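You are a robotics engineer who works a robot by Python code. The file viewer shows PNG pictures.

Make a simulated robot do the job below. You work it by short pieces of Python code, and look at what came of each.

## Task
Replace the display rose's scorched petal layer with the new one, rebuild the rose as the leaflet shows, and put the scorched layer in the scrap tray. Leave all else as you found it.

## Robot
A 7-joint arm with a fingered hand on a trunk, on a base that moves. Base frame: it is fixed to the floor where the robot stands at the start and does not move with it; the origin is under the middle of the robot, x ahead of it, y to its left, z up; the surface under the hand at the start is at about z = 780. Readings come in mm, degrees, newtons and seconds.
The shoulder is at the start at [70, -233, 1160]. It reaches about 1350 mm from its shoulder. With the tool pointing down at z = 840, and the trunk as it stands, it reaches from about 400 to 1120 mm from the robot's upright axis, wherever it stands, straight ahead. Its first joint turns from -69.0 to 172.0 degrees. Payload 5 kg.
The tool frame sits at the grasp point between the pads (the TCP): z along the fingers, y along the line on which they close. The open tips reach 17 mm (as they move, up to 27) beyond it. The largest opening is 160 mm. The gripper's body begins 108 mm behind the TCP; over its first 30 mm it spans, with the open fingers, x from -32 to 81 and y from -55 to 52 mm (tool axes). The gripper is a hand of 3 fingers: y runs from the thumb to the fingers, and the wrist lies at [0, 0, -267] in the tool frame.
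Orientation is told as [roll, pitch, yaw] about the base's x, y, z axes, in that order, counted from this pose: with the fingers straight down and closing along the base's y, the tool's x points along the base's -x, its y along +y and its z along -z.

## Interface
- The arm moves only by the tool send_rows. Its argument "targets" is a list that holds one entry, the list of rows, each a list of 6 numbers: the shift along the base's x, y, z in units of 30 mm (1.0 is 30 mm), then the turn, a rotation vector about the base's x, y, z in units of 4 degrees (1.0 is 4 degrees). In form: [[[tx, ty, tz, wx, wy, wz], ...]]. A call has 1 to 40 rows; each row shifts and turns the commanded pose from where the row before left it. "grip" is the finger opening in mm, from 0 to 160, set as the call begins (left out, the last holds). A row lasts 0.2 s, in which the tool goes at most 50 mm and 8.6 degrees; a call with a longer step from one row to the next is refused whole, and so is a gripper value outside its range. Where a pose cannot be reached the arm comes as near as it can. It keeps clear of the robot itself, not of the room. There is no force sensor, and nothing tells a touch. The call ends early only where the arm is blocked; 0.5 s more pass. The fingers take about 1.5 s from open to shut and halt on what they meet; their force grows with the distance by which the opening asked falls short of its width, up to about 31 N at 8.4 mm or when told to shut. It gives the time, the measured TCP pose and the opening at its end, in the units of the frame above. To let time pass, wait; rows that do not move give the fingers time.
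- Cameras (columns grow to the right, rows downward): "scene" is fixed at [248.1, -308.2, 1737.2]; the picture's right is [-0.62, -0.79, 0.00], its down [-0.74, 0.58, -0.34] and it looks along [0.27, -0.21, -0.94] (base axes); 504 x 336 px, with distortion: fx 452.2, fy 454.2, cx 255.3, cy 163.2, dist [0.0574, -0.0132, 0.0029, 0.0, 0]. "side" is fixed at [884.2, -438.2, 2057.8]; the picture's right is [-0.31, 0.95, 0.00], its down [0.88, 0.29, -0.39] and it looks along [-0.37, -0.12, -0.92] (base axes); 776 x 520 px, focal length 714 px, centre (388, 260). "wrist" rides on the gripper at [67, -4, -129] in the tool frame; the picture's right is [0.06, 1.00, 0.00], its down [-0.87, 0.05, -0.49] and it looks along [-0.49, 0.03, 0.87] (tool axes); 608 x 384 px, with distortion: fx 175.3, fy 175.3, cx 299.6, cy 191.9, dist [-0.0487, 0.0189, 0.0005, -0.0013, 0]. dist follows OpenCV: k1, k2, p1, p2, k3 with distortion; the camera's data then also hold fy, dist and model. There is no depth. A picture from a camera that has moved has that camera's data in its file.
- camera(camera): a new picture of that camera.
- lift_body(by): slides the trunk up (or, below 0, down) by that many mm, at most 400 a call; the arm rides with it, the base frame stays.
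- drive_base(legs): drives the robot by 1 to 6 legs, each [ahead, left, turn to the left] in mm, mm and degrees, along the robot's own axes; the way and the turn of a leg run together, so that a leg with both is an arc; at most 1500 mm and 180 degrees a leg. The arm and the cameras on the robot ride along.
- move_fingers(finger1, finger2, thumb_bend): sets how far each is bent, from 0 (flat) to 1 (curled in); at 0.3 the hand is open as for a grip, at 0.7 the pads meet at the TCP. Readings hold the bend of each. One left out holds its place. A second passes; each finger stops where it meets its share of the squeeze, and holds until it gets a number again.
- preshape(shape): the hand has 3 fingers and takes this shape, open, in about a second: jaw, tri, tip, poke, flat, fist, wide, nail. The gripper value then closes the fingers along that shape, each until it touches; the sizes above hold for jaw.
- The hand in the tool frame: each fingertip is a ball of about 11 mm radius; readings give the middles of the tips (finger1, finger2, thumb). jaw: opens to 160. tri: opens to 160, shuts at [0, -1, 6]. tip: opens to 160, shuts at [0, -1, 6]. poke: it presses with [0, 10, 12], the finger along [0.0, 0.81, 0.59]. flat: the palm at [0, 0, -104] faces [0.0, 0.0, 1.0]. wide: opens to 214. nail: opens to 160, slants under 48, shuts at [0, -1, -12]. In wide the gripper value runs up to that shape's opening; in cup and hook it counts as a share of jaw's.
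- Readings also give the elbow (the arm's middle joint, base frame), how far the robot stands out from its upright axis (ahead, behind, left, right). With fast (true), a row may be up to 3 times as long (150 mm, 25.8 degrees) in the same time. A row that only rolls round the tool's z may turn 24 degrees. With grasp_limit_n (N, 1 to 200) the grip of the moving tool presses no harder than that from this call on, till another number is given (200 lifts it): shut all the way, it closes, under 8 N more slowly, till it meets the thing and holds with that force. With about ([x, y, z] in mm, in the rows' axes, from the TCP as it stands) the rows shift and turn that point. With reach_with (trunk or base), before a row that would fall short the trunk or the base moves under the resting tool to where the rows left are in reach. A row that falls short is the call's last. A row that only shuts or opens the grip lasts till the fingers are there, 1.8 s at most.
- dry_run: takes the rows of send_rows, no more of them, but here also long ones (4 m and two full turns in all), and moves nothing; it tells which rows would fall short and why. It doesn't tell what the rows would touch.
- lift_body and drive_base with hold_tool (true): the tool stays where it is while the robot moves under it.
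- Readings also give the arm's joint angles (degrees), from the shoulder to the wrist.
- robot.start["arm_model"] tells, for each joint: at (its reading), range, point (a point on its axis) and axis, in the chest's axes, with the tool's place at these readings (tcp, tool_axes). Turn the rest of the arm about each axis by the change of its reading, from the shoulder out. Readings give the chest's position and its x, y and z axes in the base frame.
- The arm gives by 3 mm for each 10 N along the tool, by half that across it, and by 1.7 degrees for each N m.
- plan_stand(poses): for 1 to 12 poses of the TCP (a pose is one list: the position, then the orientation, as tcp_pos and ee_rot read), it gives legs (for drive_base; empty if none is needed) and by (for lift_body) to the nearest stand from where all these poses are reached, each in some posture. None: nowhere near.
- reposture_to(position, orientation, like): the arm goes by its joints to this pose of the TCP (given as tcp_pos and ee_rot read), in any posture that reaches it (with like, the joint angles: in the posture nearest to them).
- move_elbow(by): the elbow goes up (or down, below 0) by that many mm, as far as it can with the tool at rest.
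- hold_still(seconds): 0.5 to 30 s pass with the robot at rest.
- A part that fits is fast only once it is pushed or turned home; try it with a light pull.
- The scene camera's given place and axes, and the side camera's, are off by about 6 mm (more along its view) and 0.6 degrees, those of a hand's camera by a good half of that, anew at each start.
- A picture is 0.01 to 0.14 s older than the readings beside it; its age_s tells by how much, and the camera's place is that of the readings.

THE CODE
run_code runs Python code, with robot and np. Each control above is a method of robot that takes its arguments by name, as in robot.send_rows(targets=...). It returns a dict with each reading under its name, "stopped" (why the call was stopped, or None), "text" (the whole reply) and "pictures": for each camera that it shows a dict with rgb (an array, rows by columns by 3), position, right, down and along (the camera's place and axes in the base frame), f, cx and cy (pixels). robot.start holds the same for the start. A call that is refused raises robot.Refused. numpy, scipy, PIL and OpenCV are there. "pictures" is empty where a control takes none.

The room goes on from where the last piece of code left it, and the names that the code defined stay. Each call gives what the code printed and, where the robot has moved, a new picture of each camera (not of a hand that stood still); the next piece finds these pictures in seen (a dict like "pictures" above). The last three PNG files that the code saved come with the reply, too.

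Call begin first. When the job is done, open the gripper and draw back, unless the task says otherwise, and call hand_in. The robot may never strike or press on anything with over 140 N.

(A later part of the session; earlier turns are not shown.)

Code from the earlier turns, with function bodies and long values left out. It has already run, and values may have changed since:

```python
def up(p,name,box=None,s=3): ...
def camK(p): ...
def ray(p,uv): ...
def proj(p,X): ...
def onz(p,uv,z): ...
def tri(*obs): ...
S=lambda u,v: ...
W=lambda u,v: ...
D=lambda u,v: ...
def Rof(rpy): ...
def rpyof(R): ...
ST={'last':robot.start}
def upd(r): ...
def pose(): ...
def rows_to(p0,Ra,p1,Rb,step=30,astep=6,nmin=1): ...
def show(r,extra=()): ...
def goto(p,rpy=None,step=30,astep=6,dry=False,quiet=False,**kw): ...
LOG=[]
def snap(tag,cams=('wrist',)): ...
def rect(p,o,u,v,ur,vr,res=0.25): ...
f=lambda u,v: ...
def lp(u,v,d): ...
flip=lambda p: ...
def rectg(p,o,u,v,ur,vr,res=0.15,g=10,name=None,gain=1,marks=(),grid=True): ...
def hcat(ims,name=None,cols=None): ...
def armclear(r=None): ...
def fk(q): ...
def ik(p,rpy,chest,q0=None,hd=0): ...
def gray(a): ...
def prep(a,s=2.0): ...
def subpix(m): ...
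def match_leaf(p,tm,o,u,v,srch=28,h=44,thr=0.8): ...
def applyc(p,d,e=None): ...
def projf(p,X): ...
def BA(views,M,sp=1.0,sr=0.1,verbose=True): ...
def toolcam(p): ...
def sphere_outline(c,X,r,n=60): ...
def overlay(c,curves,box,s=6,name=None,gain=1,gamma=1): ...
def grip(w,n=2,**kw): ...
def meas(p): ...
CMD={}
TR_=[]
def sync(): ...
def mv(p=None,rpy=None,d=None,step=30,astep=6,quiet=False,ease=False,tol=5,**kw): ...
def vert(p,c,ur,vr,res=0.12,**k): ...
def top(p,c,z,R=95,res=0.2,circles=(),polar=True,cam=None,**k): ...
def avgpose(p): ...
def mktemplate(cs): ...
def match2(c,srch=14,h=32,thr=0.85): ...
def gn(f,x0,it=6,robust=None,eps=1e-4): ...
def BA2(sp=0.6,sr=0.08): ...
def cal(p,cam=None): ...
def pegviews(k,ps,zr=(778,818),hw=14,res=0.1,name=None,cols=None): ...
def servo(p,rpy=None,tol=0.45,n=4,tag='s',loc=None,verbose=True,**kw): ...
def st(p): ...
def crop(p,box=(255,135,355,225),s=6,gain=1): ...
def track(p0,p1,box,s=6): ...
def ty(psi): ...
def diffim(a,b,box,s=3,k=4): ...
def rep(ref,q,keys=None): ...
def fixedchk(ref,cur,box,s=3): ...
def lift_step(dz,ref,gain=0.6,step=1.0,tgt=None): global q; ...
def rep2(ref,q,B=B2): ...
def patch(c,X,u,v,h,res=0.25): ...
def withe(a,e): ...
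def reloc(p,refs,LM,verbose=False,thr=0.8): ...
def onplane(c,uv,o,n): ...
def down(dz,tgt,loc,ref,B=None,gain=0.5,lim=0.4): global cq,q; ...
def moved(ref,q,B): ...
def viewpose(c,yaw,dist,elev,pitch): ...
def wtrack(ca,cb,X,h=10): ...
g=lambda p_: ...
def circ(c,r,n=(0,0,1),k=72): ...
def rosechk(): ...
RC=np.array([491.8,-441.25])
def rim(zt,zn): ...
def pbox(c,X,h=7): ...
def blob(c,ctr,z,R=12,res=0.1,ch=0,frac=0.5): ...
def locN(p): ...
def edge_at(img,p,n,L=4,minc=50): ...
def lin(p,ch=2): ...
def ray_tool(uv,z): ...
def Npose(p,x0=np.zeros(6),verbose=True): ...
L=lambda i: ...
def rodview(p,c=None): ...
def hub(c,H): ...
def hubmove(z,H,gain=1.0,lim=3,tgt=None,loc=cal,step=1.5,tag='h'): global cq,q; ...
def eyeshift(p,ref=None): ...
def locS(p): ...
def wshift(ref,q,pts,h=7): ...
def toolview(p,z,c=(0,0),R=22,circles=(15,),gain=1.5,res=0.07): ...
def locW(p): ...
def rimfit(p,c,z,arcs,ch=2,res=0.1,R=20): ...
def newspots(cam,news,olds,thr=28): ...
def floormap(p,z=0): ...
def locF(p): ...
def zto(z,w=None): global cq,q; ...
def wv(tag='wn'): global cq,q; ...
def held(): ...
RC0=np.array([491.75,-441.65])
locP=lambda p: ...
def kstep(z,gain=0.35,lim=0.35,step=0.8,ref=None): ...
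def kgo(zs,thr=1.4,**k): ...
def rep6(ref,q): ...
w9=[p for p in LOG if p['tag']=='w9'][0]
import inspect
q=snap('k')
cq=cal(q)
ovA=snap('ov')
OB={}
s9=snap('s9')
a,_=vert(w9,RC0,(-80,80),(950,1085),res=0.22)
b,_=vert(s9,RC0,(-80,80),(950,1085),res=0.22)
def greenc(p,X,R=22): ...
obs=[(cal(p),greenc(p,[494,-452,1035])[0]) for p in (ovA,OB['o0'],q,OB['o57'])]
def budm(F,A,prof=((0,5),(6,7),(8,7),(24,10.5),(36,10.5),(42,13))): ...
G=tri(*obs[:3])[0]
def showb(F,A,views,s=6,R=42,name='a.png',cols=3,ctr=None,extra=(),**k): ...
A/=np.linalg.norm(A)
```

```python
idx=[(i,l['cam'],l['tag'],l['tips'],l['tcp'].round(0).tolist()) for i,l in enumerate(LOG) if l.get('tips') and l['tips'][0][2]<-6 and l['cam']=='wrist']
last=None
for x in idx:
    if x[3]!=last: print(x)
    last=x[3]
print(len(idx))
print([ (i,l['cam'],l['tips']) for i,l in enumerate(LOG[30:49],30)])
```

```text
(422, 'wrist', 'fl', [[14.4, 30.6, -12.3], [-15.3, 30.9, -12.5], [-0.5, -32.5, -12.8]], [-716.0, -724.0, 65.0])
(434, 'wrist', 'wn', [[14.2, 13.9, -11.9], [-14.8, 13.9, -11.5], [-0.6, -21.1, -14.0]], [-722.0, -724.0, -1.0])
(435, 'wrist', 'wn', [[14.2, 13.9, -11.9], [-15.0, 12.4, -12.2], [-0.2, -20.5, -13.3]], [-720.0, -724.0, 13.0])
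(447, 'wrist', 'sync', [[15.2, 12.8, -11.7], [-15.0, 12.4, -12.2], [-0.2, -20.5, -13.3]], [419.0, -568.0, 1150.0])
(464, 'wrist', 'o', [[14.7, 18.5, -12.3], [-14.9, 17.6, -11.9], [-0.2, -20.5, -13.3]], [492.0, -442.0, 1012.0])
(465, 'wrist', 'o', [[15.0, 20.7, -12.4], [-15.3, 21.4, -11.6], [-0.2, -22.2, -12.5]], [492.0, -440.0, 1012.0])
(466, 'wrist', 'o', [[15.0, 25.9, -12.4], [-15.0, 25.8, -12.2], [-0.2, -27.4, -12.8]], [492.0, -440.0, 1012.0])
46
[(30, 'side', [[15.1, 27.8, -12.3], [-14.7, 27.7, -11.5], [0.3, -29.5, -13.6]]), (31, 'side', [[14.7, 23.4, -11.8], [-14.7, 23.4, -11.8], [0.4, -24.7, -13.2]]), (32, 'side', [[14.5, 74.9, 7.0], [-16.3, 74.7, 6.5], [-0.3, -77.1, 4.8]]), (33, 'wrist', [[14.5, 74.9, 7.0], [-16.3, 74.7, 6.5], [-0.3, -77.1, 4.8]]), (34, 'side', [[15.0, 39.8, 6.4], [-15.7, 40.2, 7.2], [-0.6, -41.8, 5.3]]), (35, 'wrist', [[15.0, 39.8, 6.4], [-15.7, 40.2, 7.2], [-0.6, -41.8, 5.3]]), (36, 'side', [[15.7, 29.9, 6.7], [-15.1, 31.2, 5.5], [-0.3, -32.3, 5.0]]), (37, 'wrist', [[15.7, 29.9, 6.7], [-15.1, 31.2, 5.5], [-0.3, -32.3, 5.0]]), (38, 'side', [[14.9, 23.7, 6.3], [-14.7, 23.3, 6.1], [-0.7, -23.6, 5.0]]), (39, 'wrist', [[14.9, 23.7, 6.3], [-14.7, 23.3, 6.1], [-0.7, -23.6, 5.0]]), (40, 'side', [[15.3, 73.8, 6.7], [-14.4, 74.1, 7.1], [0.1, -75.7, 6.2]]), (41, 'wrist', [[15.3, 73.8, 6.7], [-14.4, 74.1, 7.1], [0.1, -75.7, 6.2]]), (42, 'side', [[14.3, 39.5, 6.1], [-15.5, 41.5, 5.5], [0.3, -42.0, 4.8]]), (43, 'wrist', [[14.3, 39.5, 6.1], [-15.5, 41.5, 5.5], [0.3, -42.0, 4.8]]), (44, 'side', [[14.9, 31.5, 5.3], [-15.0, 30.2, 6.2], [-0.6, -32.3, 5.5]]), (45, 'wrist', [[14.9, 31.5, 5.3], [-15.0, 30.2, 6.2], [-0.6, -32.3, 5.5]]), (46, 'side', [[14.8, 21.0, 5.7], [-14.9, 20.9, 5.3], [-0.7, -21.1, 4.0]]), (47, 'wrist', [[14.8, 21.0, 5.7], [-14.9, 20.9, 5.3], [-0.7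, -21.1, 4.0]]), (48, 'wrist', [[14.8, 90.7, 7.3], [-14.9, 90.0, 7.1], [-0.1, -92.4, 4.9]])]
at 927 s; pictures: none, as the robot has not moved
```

```python
def prof(p,x=0,res=0.2,yr=(-80,80),zr=(-60,30)):
    c=cal(p); Rt=Rof(p['rot']); T=p['tcp']
    return rectg(c,T+Rt[:,0]*x,Rt[:,1],-Rt[:,2],yr,(-zr[1],-zr[0]),res,gain=1.6,marks=[(t[1],-t[2],11) for t in p['tips']])
print([(i,LOG[i]['cam'],LOG[i]['tips']) for i in range(20,32)])
hcat([prof(LOG[i],res=0.24) for i in (28,29,30,31,36,38)],'a.png',2)
hcat([crop(LOG[i],(200,120,420,280),3,1.5) for i in (422,435,447,466)],'b.png',2)
```

```text
[(20, 'side', [[15.6, 74.7, 7.5], [-14.6, 74.7, 7.0], [-0.4, -76.7, 5.5]]), (21, 'side', [[15.3, 60.1, 7.7], [-14.5, 60.1, 7.2], [0.5, -61.5, 4.8]]), (22, 'side', [[15.6, 40.5, 6.4], [-15.2, 39.6, 5.8], [-0.2, -40.9, 4.7]]), (23, 'side', [[14.9, 33.8, 5.7], [-15.2, 34.2, 5.4], [0.2, -35.9, 5.0]]), (24, 'side', [[15.1, 28.3, 6.7], [-15.1, 28.6, 5.6], [-0.6, -29.4, 5.6]]), (25, 'side', [[14.9, 23.4, 5.8], [-15.2, 22.9, 5.8], [-0.6, -25.1, 4.3]]), (26, 'side', [[15.1, 75.2, 6.3], [-14.8, 74.9, 5.8], [-0.3, -76.5, 4.4]]), (27, 'side', [[15.2, 60.4, 6.5], [-14.9, 60.7, 6.6], [0.5, -62.4, 4.6]]), (28, 'side', [[14.8, 36.3, -1.9], [-14.4, 35.9, -3.3], [0.2, -34.9, -2.8]]), (29, 'side', [[15.0, 34.3, -11.3], [-15.6, 34.2, -11.9], [0.2, -35.3, -12.8]]), (30, 'side', [[15.1, 27.8, -12.3], [-14.7, 27.7, -11.5], [0.3, -29.5, -13.6]]), (31, 'side', [[14.7, 23.4, -11.8], [-14.7, 23.4, -11.8], [0.4, -24.7, -13.2]])]
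at 927 s; pictures: a.png, b.png
```

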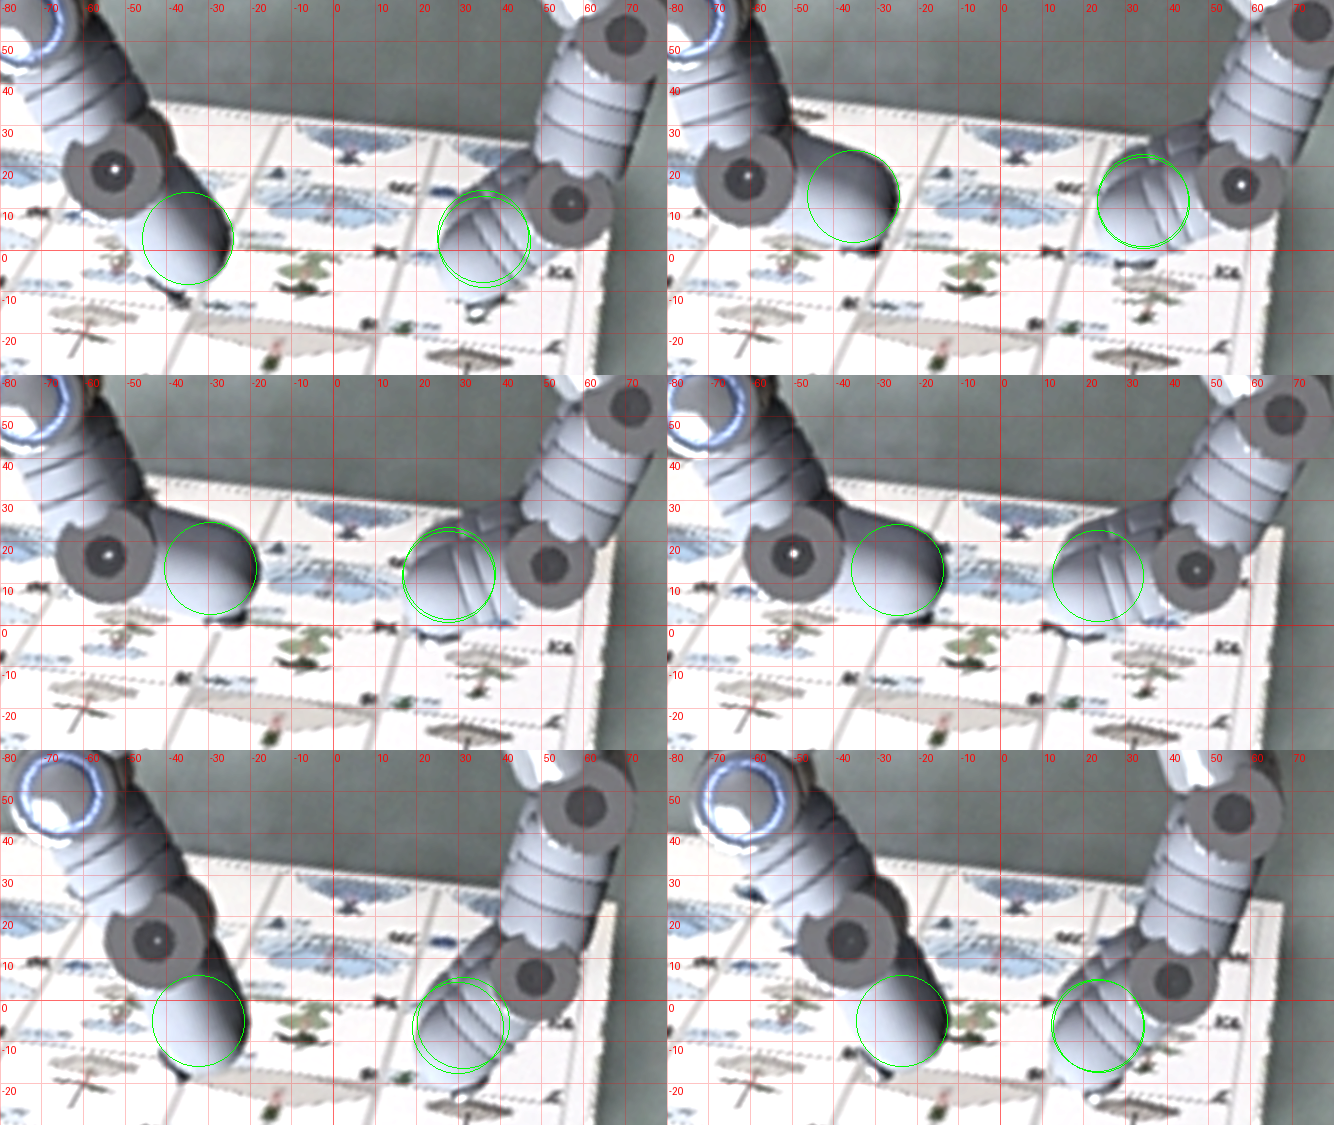

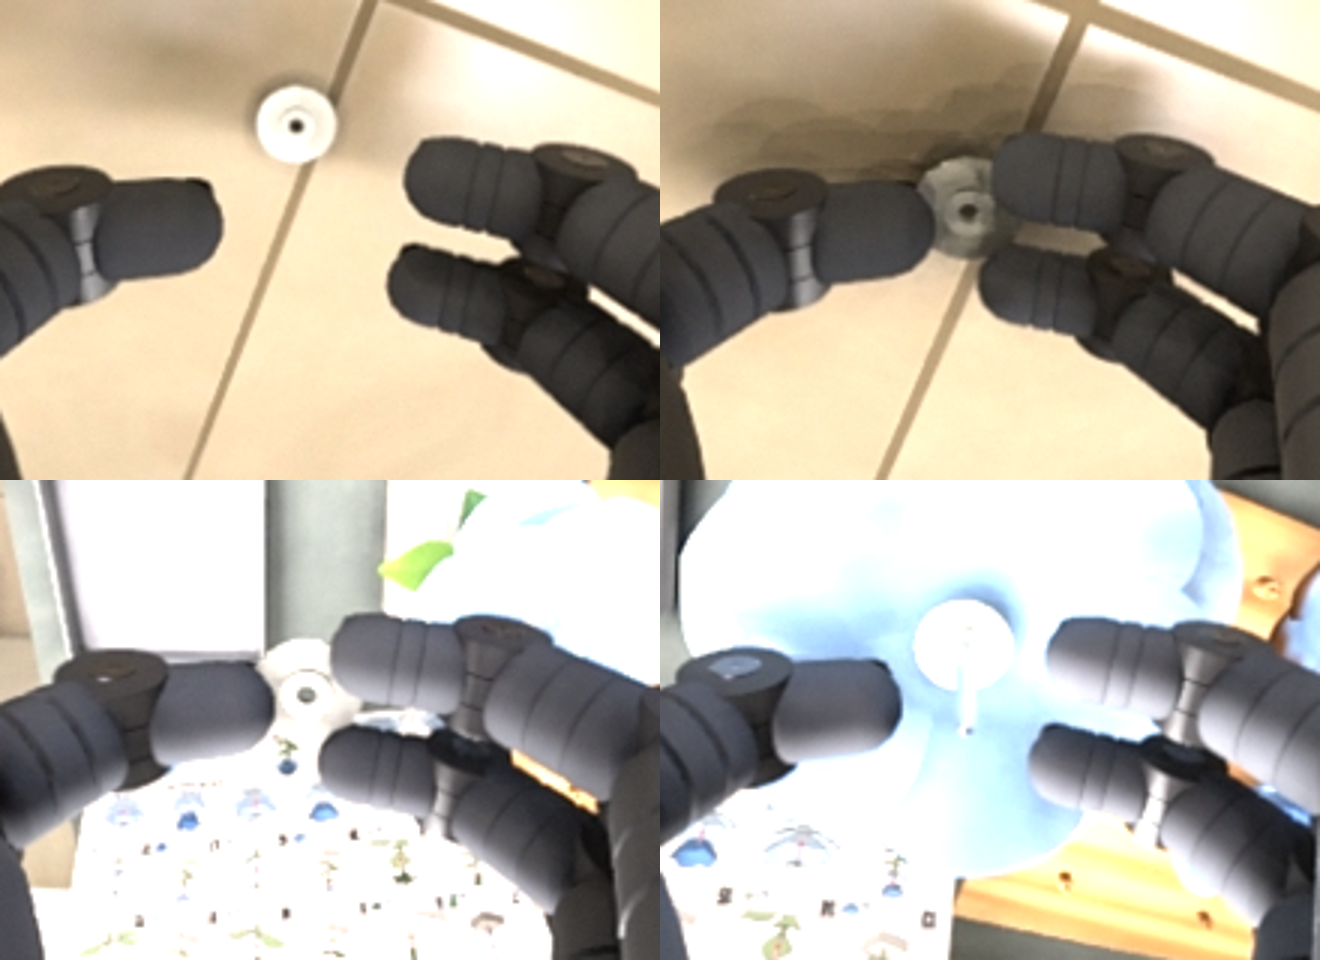

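```python
for i in range(79,95):
    c=cal(LOG[i]); t=np.array(LOG[i]['tips']); W=c['T']+t@c['Rt'].T; d=W[:,:2]-RC0
    print(i,'T',c['T'].round(1),'r',np.hypot(*d.T).round(1),'az',np.degrees(np.arctan2(d[:,1],d[:,0])).round(0),'z',W[:,2].round(1),'nm',c['nm'])
for p,e,er in TR_:
    if abs(p[0]-491)<4 and abs(p[1]+442)<4 and 1060<p[2]<1100: print(p.round(1),e.round(1))
top(ovA,RC,1052,R=42,res=0.07,circles=(27,37)).save('a.png')
```

```text
79 T [ 491.5 -443.1 1078.4] r [30.2 30.  31.2] az [ 101.   43. -107.] z [1071.9 1072.7 1072.8] nm 69
80 T [ 492.2 -442.4 1075.2] r [30.7 30.8 30.4] az [ 100.   43. -106.] z [1068.8 1069.5 1069.7] nm 69
81 T [ 492.1 -442.6 1072. ] r [30.6 30.7 30.6] az [ 100.   43. -106.] z [1065.6 1066.3 1066.4] nm 68
82 T [ 490.9 -441.3 1070.8] r [32.  30.7 29.7] az [ 102.   46. -109.] z [1064.4 1065.1 1065.3] nm 67
83 T [ 490.3 -441.8 1070.1] r [31.7 30.  30.4] az [ 103.   46. -110.] z [1063.7 1064.4 1064.6] nm 67
84 T [ 490.4 -441.9 1069.4] r [31.5 30.  30.5] az [ 103.   46. -109.] z [1063.  1063.7 1063.8] nm 67
85 T [ 490.4 -442.  1069.8] r [26.2 23.9 25.2] az [ 113.   39. -108.] z [1063.2 1063.1 1064.4] nm 63
86 T [ 490.4 -442.  1069.8] r [26.2 23.9 25.2] az [ 113.   39. -108.] z [1063.2 1063.1 1064.4] nm 63
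87 T [ 490.8 -441.3 1071.1] r [25.4 23.  20.2] az [ 114.   36. -112.] z [1065.1 1065.2 1067.5] nm 61
88 T [ 490.1 -441.7 1073. ] r [24.5 21.8 19.7] az [ 117.   36. -111.] z [1066.8 1067.5 1069.2] nm 61
89 T [ 490.3 -441.6 1076. ] r [22.8 21.7 18.1] az [ 118.   34. -110.] z [1070.2 1069.9 1071.6] nm 58
90 T [ 490.2 -441.7 1075.8] r [30.6 29.6 28.6] az [ 104.   46. -110.] z [1070.1 1069.7 1071. ] nm 68
91 T [ 491.2 -441.4 1070.8] r [30.6 30.5 28. ] az [ 102.   45. -108.] z [1065.1 1064.7 1066. ] nm 67
92 T [ 491.3 -441.6 1072. ] r [21.5 21.  20.5] az [ 119.   29. -109.] z [1066.9 1065.7 1067.7] nm 61
93 T [ 491.  -440.6 1074.2] r [20.4 18.5 14.4] az [ 126.   23. -112.] z [1068.7 1068.2 1072.3] nm 58
94 T [ 491.7 -441.3 1074.7] r [19.4 18.9 12. ] az [ 125.   20. -106.] z [1069.3 1068.7 1073.1] nm 55
[ 491.  -442.1 1095. ] [-0.5 -1.8  1.1]
[ 491.  -440.9 1094.5] [-1.  -1.   0.9]
[ 491.  -440.9 1079.7] [-0.2 -1.7 -2. ]
[ 491.  -440.9 1076.3] [ 0.9 -1.9 -0.3]
[ 491.  -440.9 1072.6] [ 0.1 -2.3 -0.7]
[ 490.1 -440.5 1071.6] [ 1.4 -0.9 -1.9]
[ 490.1 -440.5 1070.6] [ 0.9 -1.1 -1.4]
[ 490.1 -440.5 1069.6] [ 0.9 -1.7 -0.1]
[ 490.1 -440.5 1071.6] [ 0.5 -0.7  0.3]
[ 490.1 -440.5 1074.6] [-0.1 -0.5 -1.6]
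[ 490.1 -440.5 1076.6] [-0.4 -1.2 -0.4]
[ 491.  -440.1 1071.7] [ 0.9 -1.1 -0.3]
[ 491.  -440.1 1073.7] [-0.1 -0.7  0.5]
[ 491.  -440.1 1075.7] [ 0.2 -0.7 -0.9]
[ 491.  -440.1 1078.7] [-0.  -0.8 -0.3]
[ 489.5 -443.8 1062.2] [-0.3 -0.4 -0.2]
[ 489.4 -443.9 1068.2] [ 1.  -0.6  0.6]
[ 489.3 -444.1 1074.2] [ 1.5 -0.3  1.1]
[ 488.9 -444.4 1080.2] [-0.2 -0.4 -0.7]
[ 489.1 -444.5 1086.2] [ 0.  -0.4 -0.5]
[ 489.1 -444.6 1092.2] [ 0.9  1.5 -0.7]
[ 490.6 -443.  1077. ] [0.9 2.  1.5]
[ 492.3 -441.3 1077.6] [-0.5  0.7  1.2]
[ 490.  -443.6 1086.6] [-1.  -0.3  2.1]
[ 490.4 -444.4 1078.8] [-0.7 -0.2  1.4]
[ 490.9 -444.6 1078.8] [-0.4 -0.5 -0.6]
[ 490.9 -444.2 1077.4] [-1.5 -1.3  0.1]
[ 490.9 -443.9 1075.3] [-0.6 -1.3  1.8]
[ 490.8 -443.8 1073.3] [-2.  -0.8 -0.3]
[ 490.6 -443.7 1072.6] [-1.5 -1.3  0.1]
[ 490.5 -443.6 1070.7] [-1.6 -1.3 -0.8]
[ 490.6 -443.5 1069.3] [-1.4 -1.1  1.2]
[ 489.6 -443.4 1069.6] [-0.9 -1.1  1.2]
[ 488.9 -443.4 1069.6] [-0.4 -0.5  0.4]
[ 488.3 -443.4 1069.6] [ 0.4 -0.7 -0.7]
[ 488.3 -443.5 1068. ] [-0.3 -1.1 -0.6]
[ 488.6 -443.5 1065.9] [-1.  -1.3 -0.1]
[ 488.6 -443.4 1064.2] [ 0.7 -1.9  0.4]
[ 488.6 -443.4 1062.6] [ 0.8 -0.7 -0.1]
[ 488.5 -443.3 1060.5] [ 0.6 -2.4 -0.1]
at 927 s; pictures: a.png
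```

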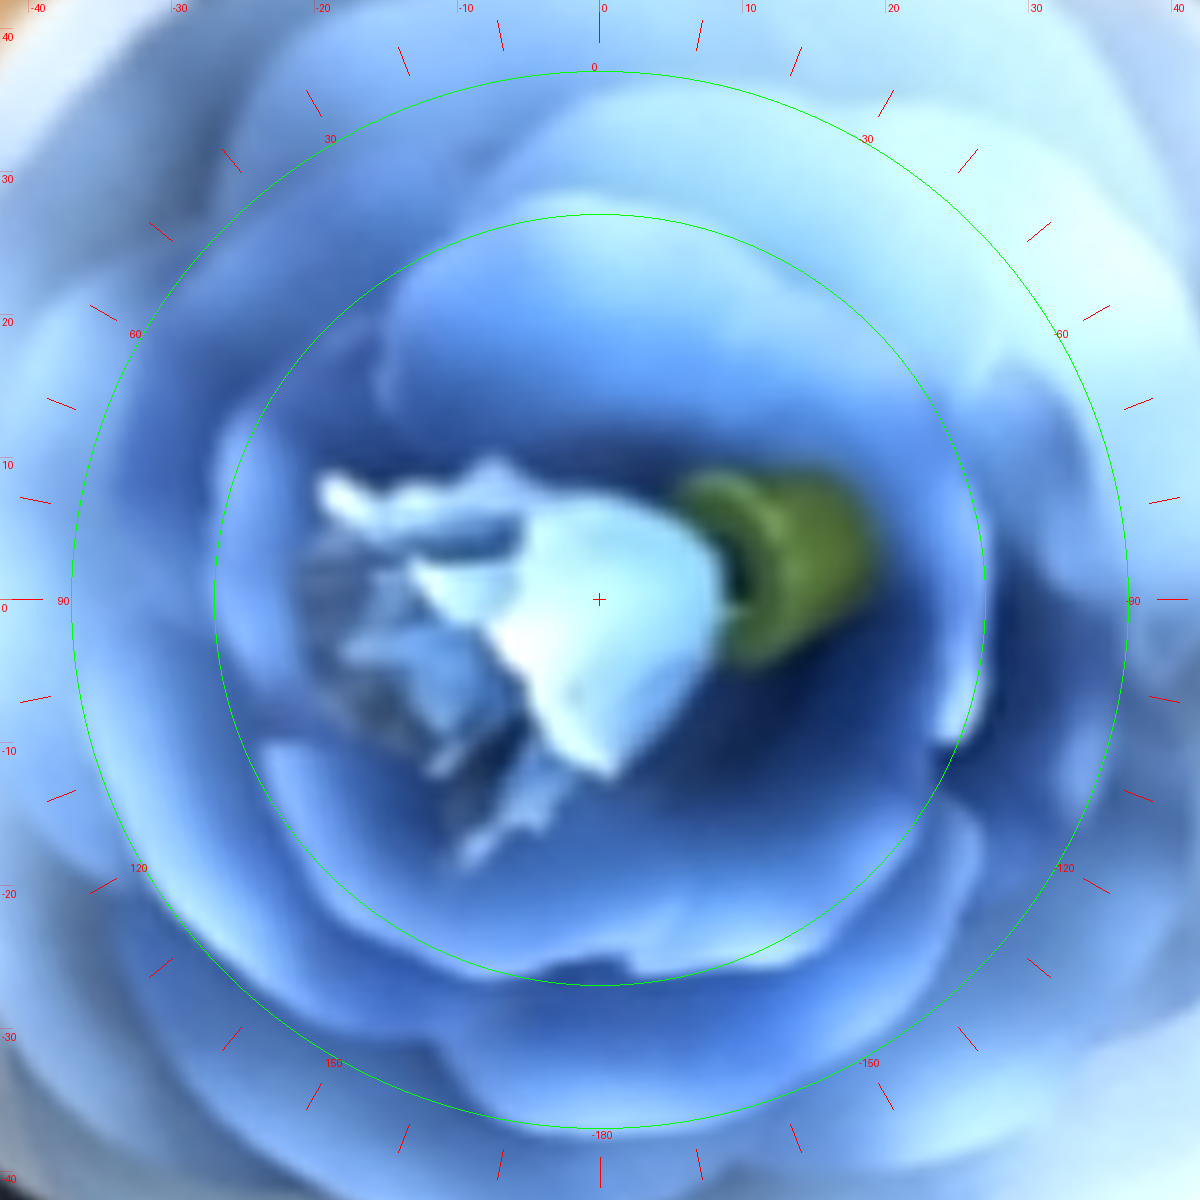

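```python
mv([490,-572,1080],rpy=[0,-35,88],quiet=True,ease=True)
mv([490,-520,1140],rpy=[0,-10,100],quiet=True,ease=True)
r=upd(robot.preshape(shape='nail')); r=grip(36,8,grasp_limit_n=2); print(r['opening'],r['fingertips'],r['shape'])
sA=np.array([np.cos(np.radians(106)),np.sin(np.radians(106))])
PB=RC+2*sA; print(PB)
mv([PB[0],PB[1],1120],rpy=[0,0,126],ease=True)
mv([PB[0],PB[1],1085],step=10)
n0=snap('n'); st(n0)
crop(n0,(200,70,420,290),5).save('a.png')
```

```text
36.5 [[14.6, 28.3, -11.6], [-14.5, 28.5, -13.1], [0.0, -30.2, -13.2]] nail
[ 491.25 -439.33]
t 938.7 cmd [ 491.25 -439.33 1120.  ] err [ 0.65 -1.07 -1.  ] [-0.07  0.44  0.  ] open 36.4 J [1.1, 134.9, 14.0, 129.4, -66.7, 41.8, -72.5]
t 939.9 cmd [ 491.25 -439.33 1085.  ] err [ 0.85 -0.67 -1.8 ] [ 0.01  0.5  -0.1 ] open 36.4 J [-1.0, 133.2, 13.3, 131.4, -65.1, 38.0, -70.4]
[ 493.27 -438.9  1083.58] [  0.39  -0.3  125.89] nm 5 open 36.4 [[14.6, 28.3, -11.6], [-14.5, 28.5, -13.1], [0.0, -30.2, -13.2]] [0.66, 0.66, 0.52]
at 940 s; pictures: scene, wrist, side, a.png
```

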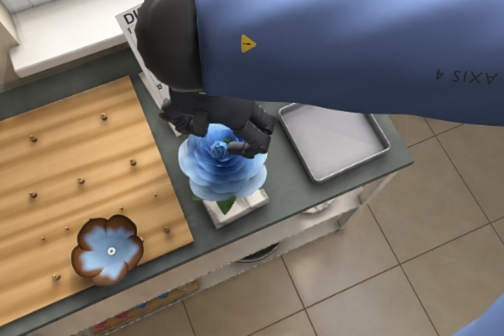

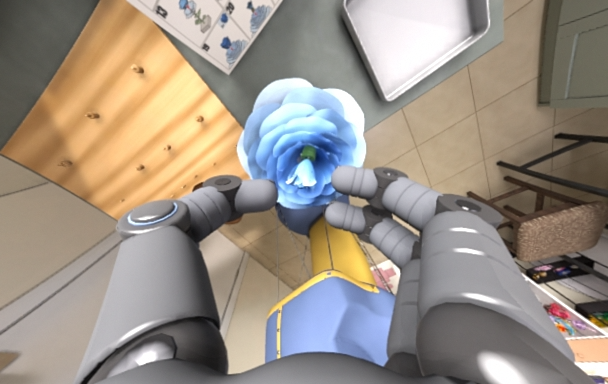

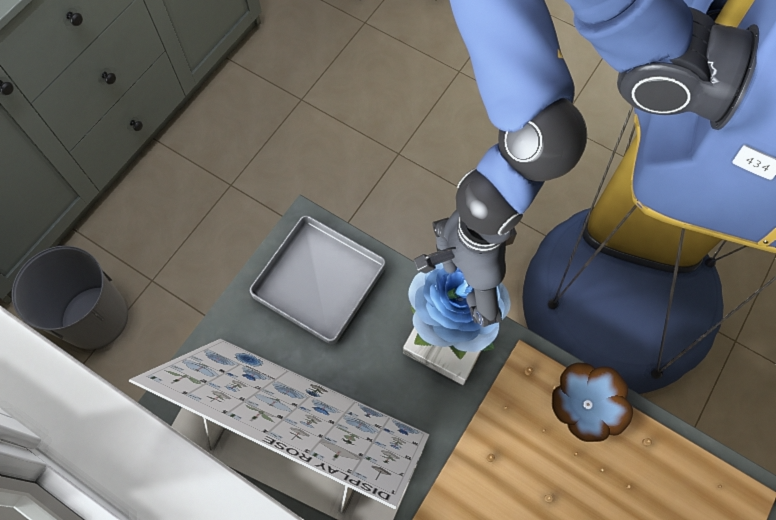

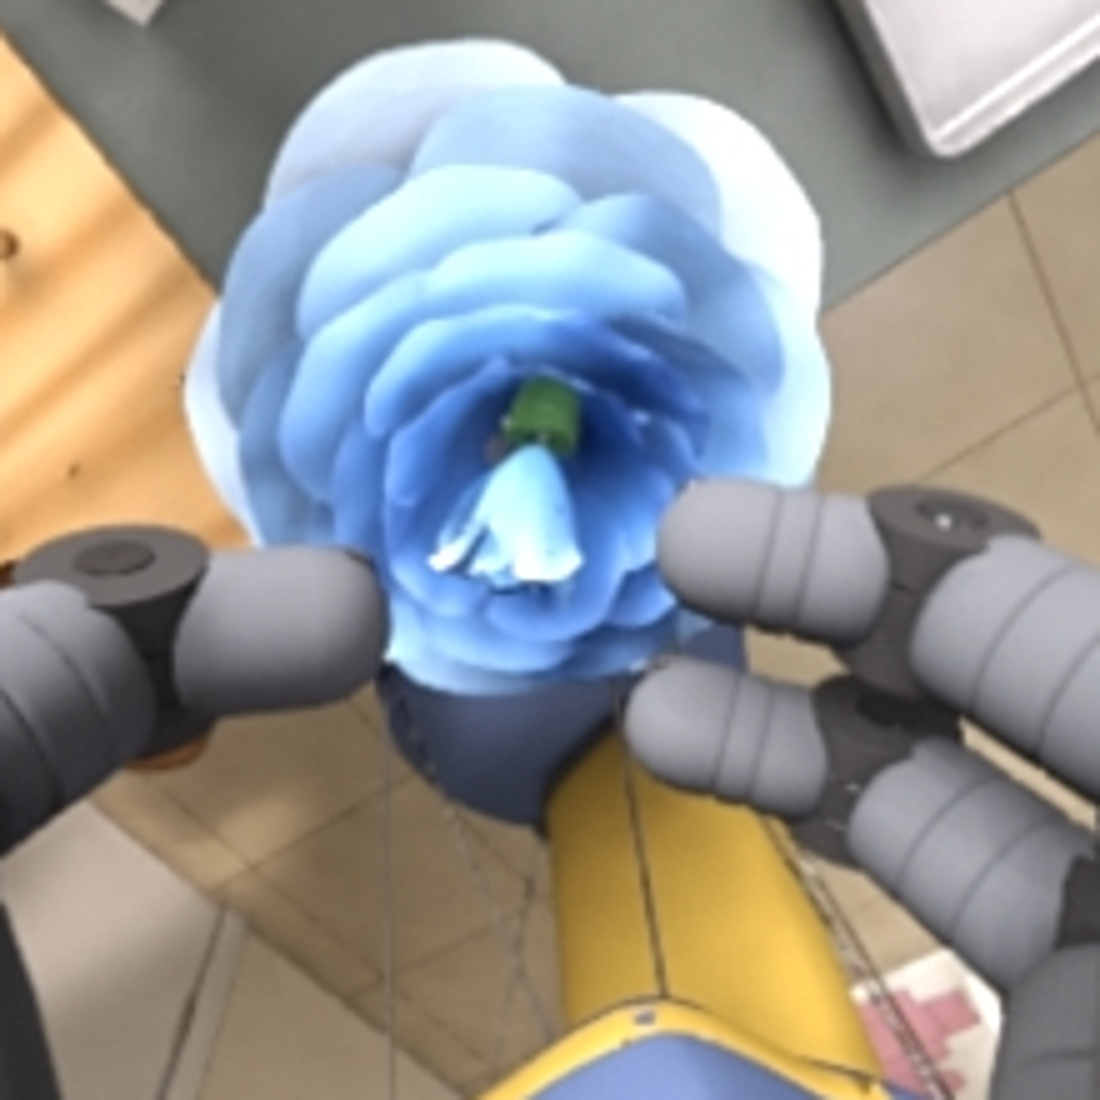

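```python
def gfoot(p,z=1036,X=(494.5,-454,1036)):
    uv,n=greenc(p,X,18); return onz(cal(p),uv,z).round(1),n
def nstep(z,tgt,g=0.6,tag='n',step=1.5):
    global q,cq
    e=np.clip((tgt-cq['T'][:2])*g,-2,2); mv(d=[e[0],e[1],z-cq['T'][2]],step=step,quiet=True); q=snap(tag); cq=cal(q); r=ST['last']
    print('T',cq['T'].round(1),'cmd-T',(CMD['p']-cq['T']).round(1),rpyof(cq['Rt']).round(1),'nm',cq['nm'],r['opening'],r['fingertips'],gfoot(q)); return q
q=n0;cq=cal(q); NS=[]
for z in (1075,1068,1063,1060,1058):
    NS.append(nstep(z,PB,step=3))
hcat([crop(p,(240,120,380,260),3.3) for p in NS],'a.png',3)
```

```text
T [ 491.9 -438.6 1075.5] cmd-T [-1.9 -1.   0.9] [  0.4  -0.3 125.9] nm 5 36.4 [[14.6, 28.3, -11.6], [-14.5, 28.5, -13.1], [0.0, -30.2, -13.2]] (array([ 496.3, -454.8, 1036. ]), np.int64(147))
T [ 491.7 -439.4 1068.6] cmd-T [-2.  -0.6  0.4] [  0.4  -0.3 125.9] nm 5 36.4 [[14.6, 28.3, -11.6], [-14.5, 28.5, -13.1], [0.0, -30.2, -13.2]] (array([ 496.4, -454.8, 1036. ]), np.int64(159))
T [ 490.2 -439.  1063. ] cmd-T [-0.8 -1.   0.3] [  0.4  -0.3 126. ] nm 4 36.4 [[14.6, 28.3, -11.6], [-14.5, 28.5, -13.1], [0.0, -30.2, -13.2]] (array([ 495.8, -455.3, 1036. ]), np.int64(162))
T [ 491.4 -438.8 1059.9] cmd-T [-1.4 -1.4  0.4] [  0.4  -0.2 126. ] nm 4 36.4 [[14.6, 28.3, -11.6], [-14.5, 28.5, -13.1], [0.0, -30.2, -13.2]] (array([ 495.7, -454.9, 1036. ]), np.int64(161))
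T [ 491.7 -438.6 1057.8] cmd-T [-1.7 -1.9  0.6] [  0.4  -0.3 125.9] nm 3 36.4 [[14.6, 28.3, -11.6], [-14.5, 28.5, -13.1], [0.0, -30.2, -13.2]] (array([ 496., -454., 1036.]), np.int64(172))
at 944 s; pictures: scene, wrist, side, a.png
```

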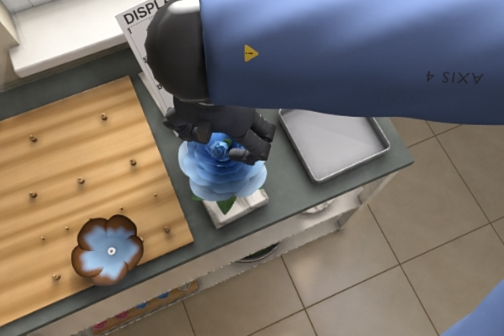

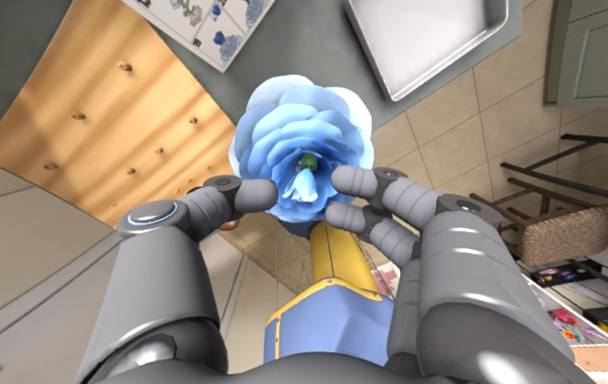

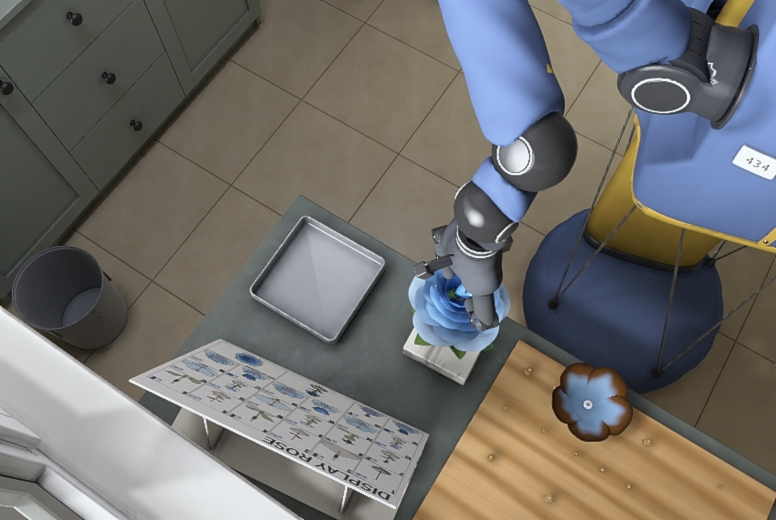

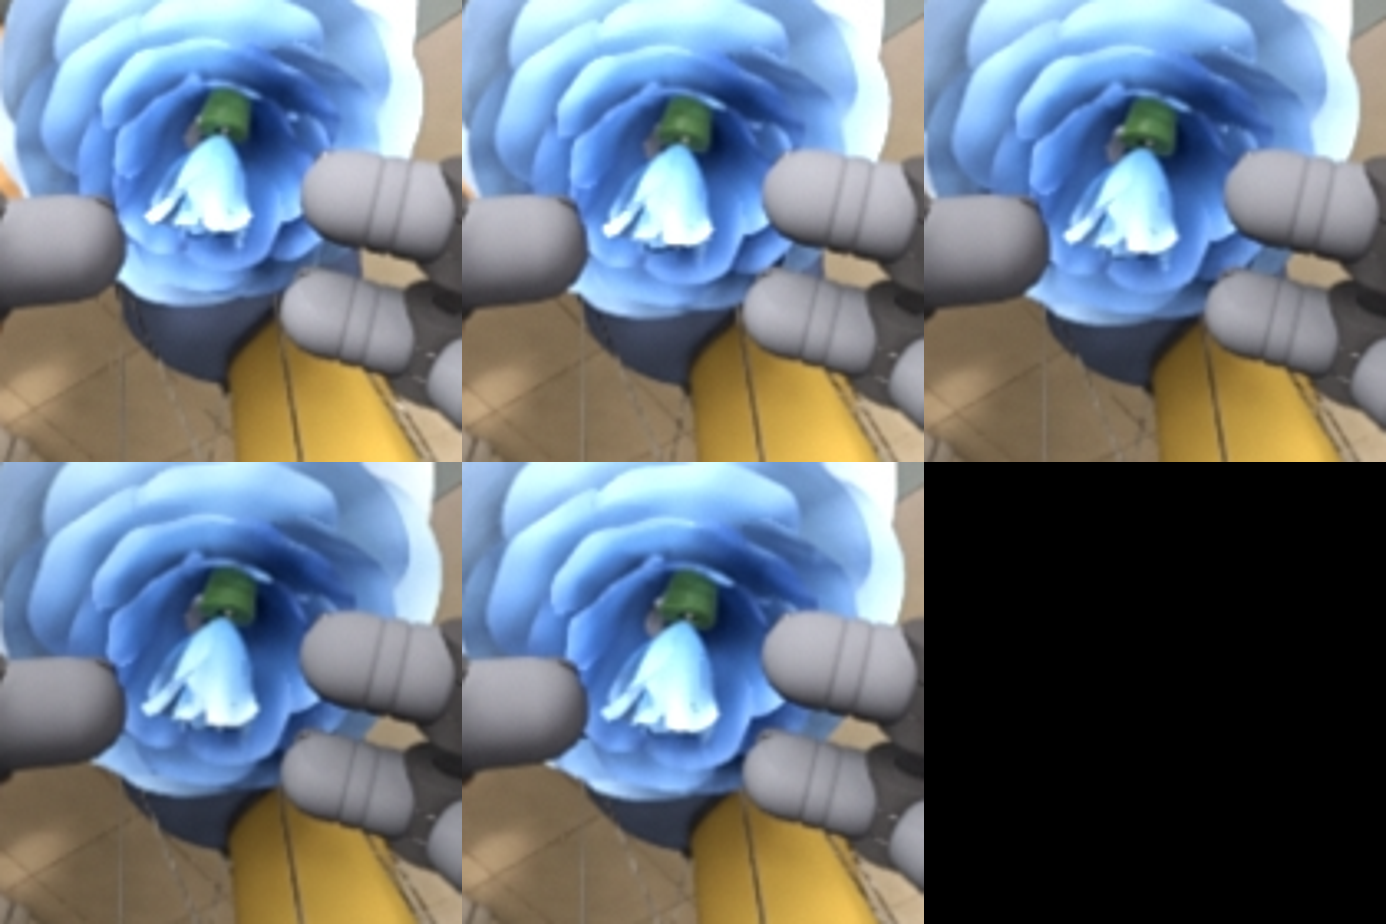

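```python
t0=ST['last']['fingertips']; NS=[q]; pf=snap('d',('scene','side'))
for z in (1056.5,1055.2,1054,1052.7,1051.5):
    NS.append(nstep(z,PB,g=0.4))
    if ST['last']['fingertips']!=t0 or CMD['p'][2]-cq['T'][2]<-1.2: break
hcat([crop(p,(240,120,380,260),3.3) for p in NS],'a.png',3)
```

```text
T [ 491.2 -438.6 1057.3] cmd-T [-1.4 -2.2 -0.2] [  0.4  -0.3 125.9] nm 3 36.4 [[14.6, 28.3, -11.6], [-14.5, 28.5, -13.1], [0.0, -30.2, -13.2]] (array([ 496. , -454.2, 1036. ]), np.int64(179))
T [ 491.2 -439.8 1053.7] cmd-T [-1.4 -1.3  1.3] [  0.3  -0.2 125.9] nm 3 36.4 [[14.6, 28.3, -11.6], [-14.5, 28.5, -13.1], [0.0, -30.2, -13.2]] (array([ 496.5, -454.6, 1036. ]), np.int64(189))
T [ 490.6 -440.2 1055.4] cmd-T [-0.8 -0.7 -0.1] [  0.2  -0.3 125.9] nm 3 36.4 [[14.6, 28.3, -11.6], [-14.5, 28.5, -13.1], [0.0, -30.2, -13.2]] (array([ 496.1, -455. , 1036. ]), np.int64(179))
T [ 491.8 -439.5 1052.2] cmd-T [-1.7 -1.   0.4] [  0.4  -0.3 125.9] nm 3 36.4 [[14.6, 28.3, -11.6], [-14.5, 28.5, -13.1], [0.0, -30.2, -13.2]] (array([ 495.1, -455. , 1036. ]), np.int64(192))
T [ 491.2 -439.  1052.2] cmd-T [-1.4 -1.4 -0.3] [  0.3  -0.3 125.9] nm 3 36.5 [[14.6, 28.3, -11.6], [-14.5, 28.5, -13.1], [0.0, -30.2, -13.2]] (array([ 494.9, -454.7, 1036. ]), np.int64(184))
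at 947 s; pictures: scene, wrist, side, a.png
```

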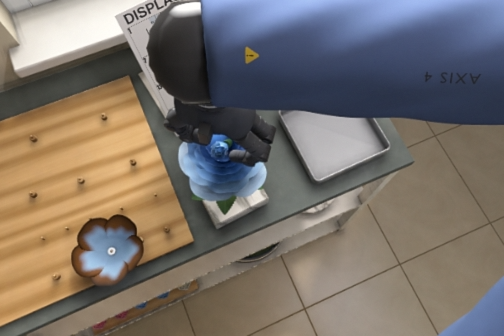

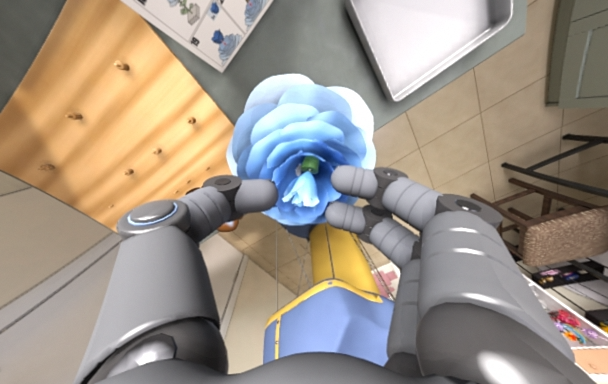

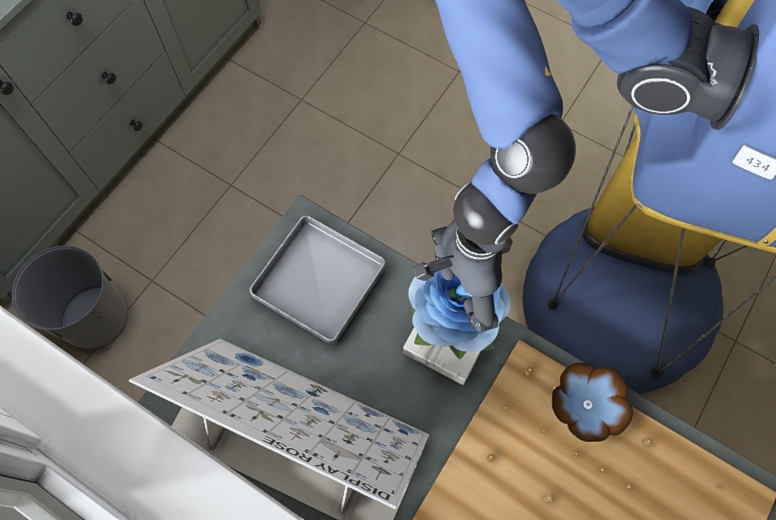

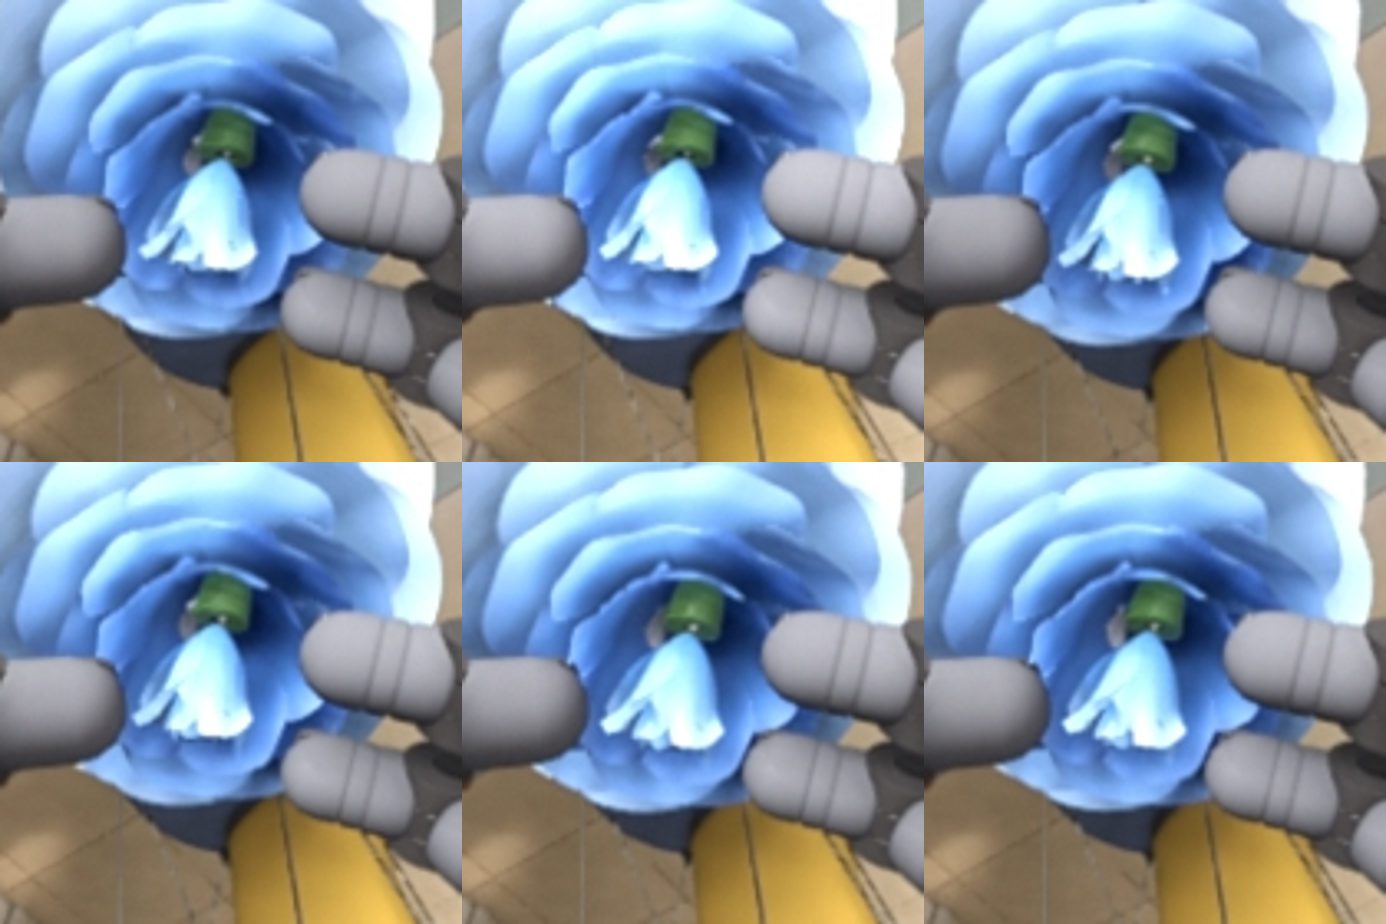

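```python
NS=[q]
for w in (31,27,23,19):
    r=grip(w,4,grasp_limit_n=2); q=snap('c'); cq=cal(q); NS.append(q)
    print(w,r['opening'],r['fingertips'],'T',cq['T'].round(1),gfoot(q))
    if r['opening']>w+2.0: break
hcat([crop(p,(240,120,380,260),3.3) for p in NS],'a.png',3)
```

```text
31 33.3 [[15.1, 26.2, -11.7], [-15.6, 26.1, -12.3], [-0.5, -29.2, -14.0]] T [ 490.6 -438.9 1052.3] (array([ 494.4, -455. , 1036. ]), np.int64(198))
at 948 s; pictures: scene, wrist, side, a.png
```

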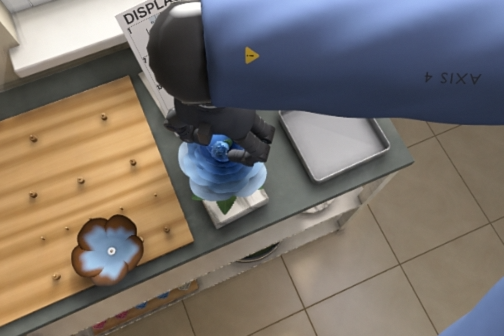

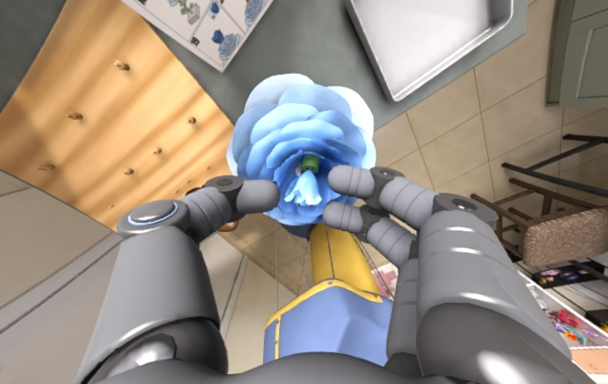

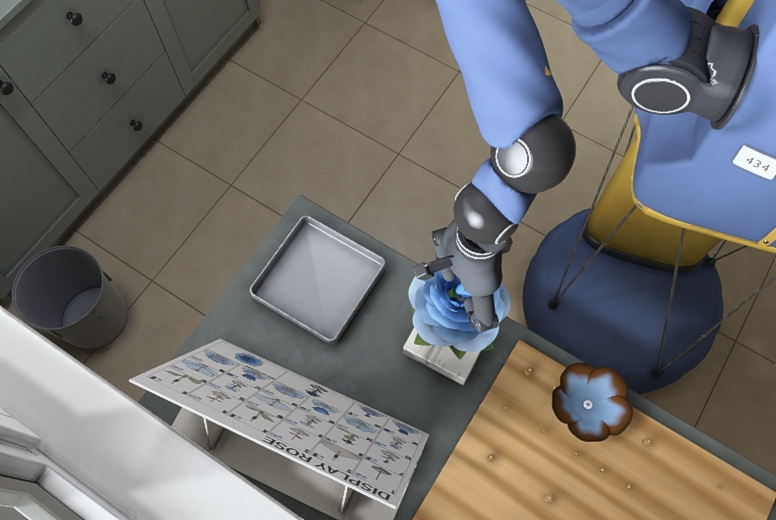

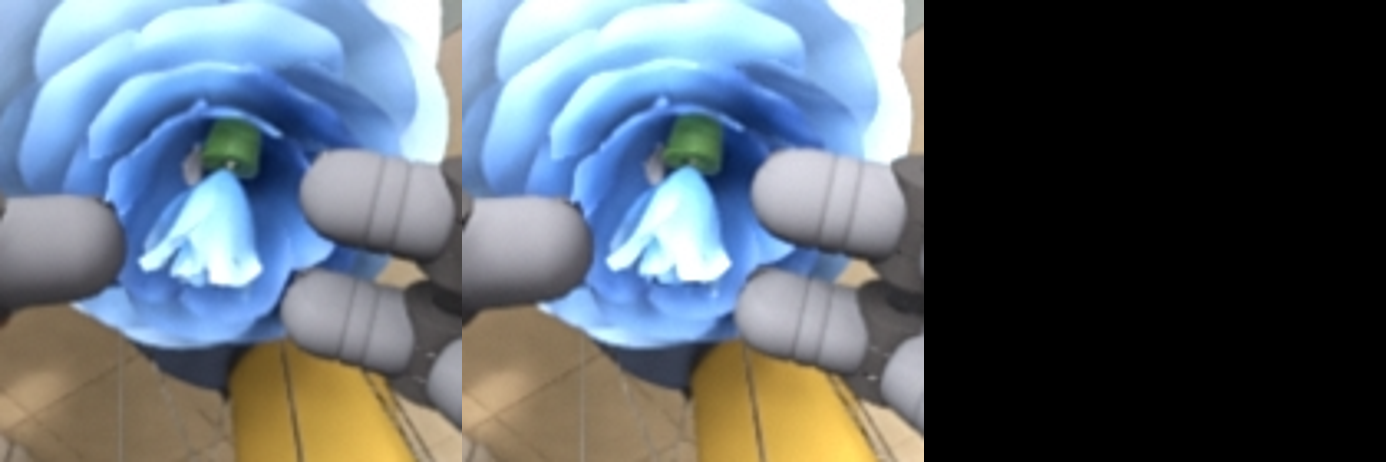

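```python
r=upd(robot.hold_still(seconds=1)); print(r['opening'],r['fingertips'])
NS=[q]
mv(d=[0,0,1.3],quiet=True); q=snap('c'); cq=cal(q); NS.append(q); r=ST['last']; print(r['opening'],r['fingertips'],'T',cq['T'].round(1),gfoot(q))
r=upd(robot.hold_still(seconds=1)); print(r['opening'],r['fingertips'])
hcat([crop(p,(240,120,380,260),4.5) for p in NS],'a.png',3)
```

```text
31.6 [[15.1, 26.2, -11.7], [-15.6, 26.1, -12.3], [0.8, -26.2, -13.5]]
31.7 [[15.1, 26.2, -11.7], [-15.6, 26.1, -12.3], [0.8, -26.2, -13.5]] T [ 490.3 -439.  1053.5] (array([ 495.4, -452.7, 1036. ]), np.int64(164))
31.7 [[15.1, 26.2, -11.7], [-15.6, 26.1, -12.3], [0.8, -26.2, -13.5]]
at 951 s; pictures: scene, wrist, side, a.png
```

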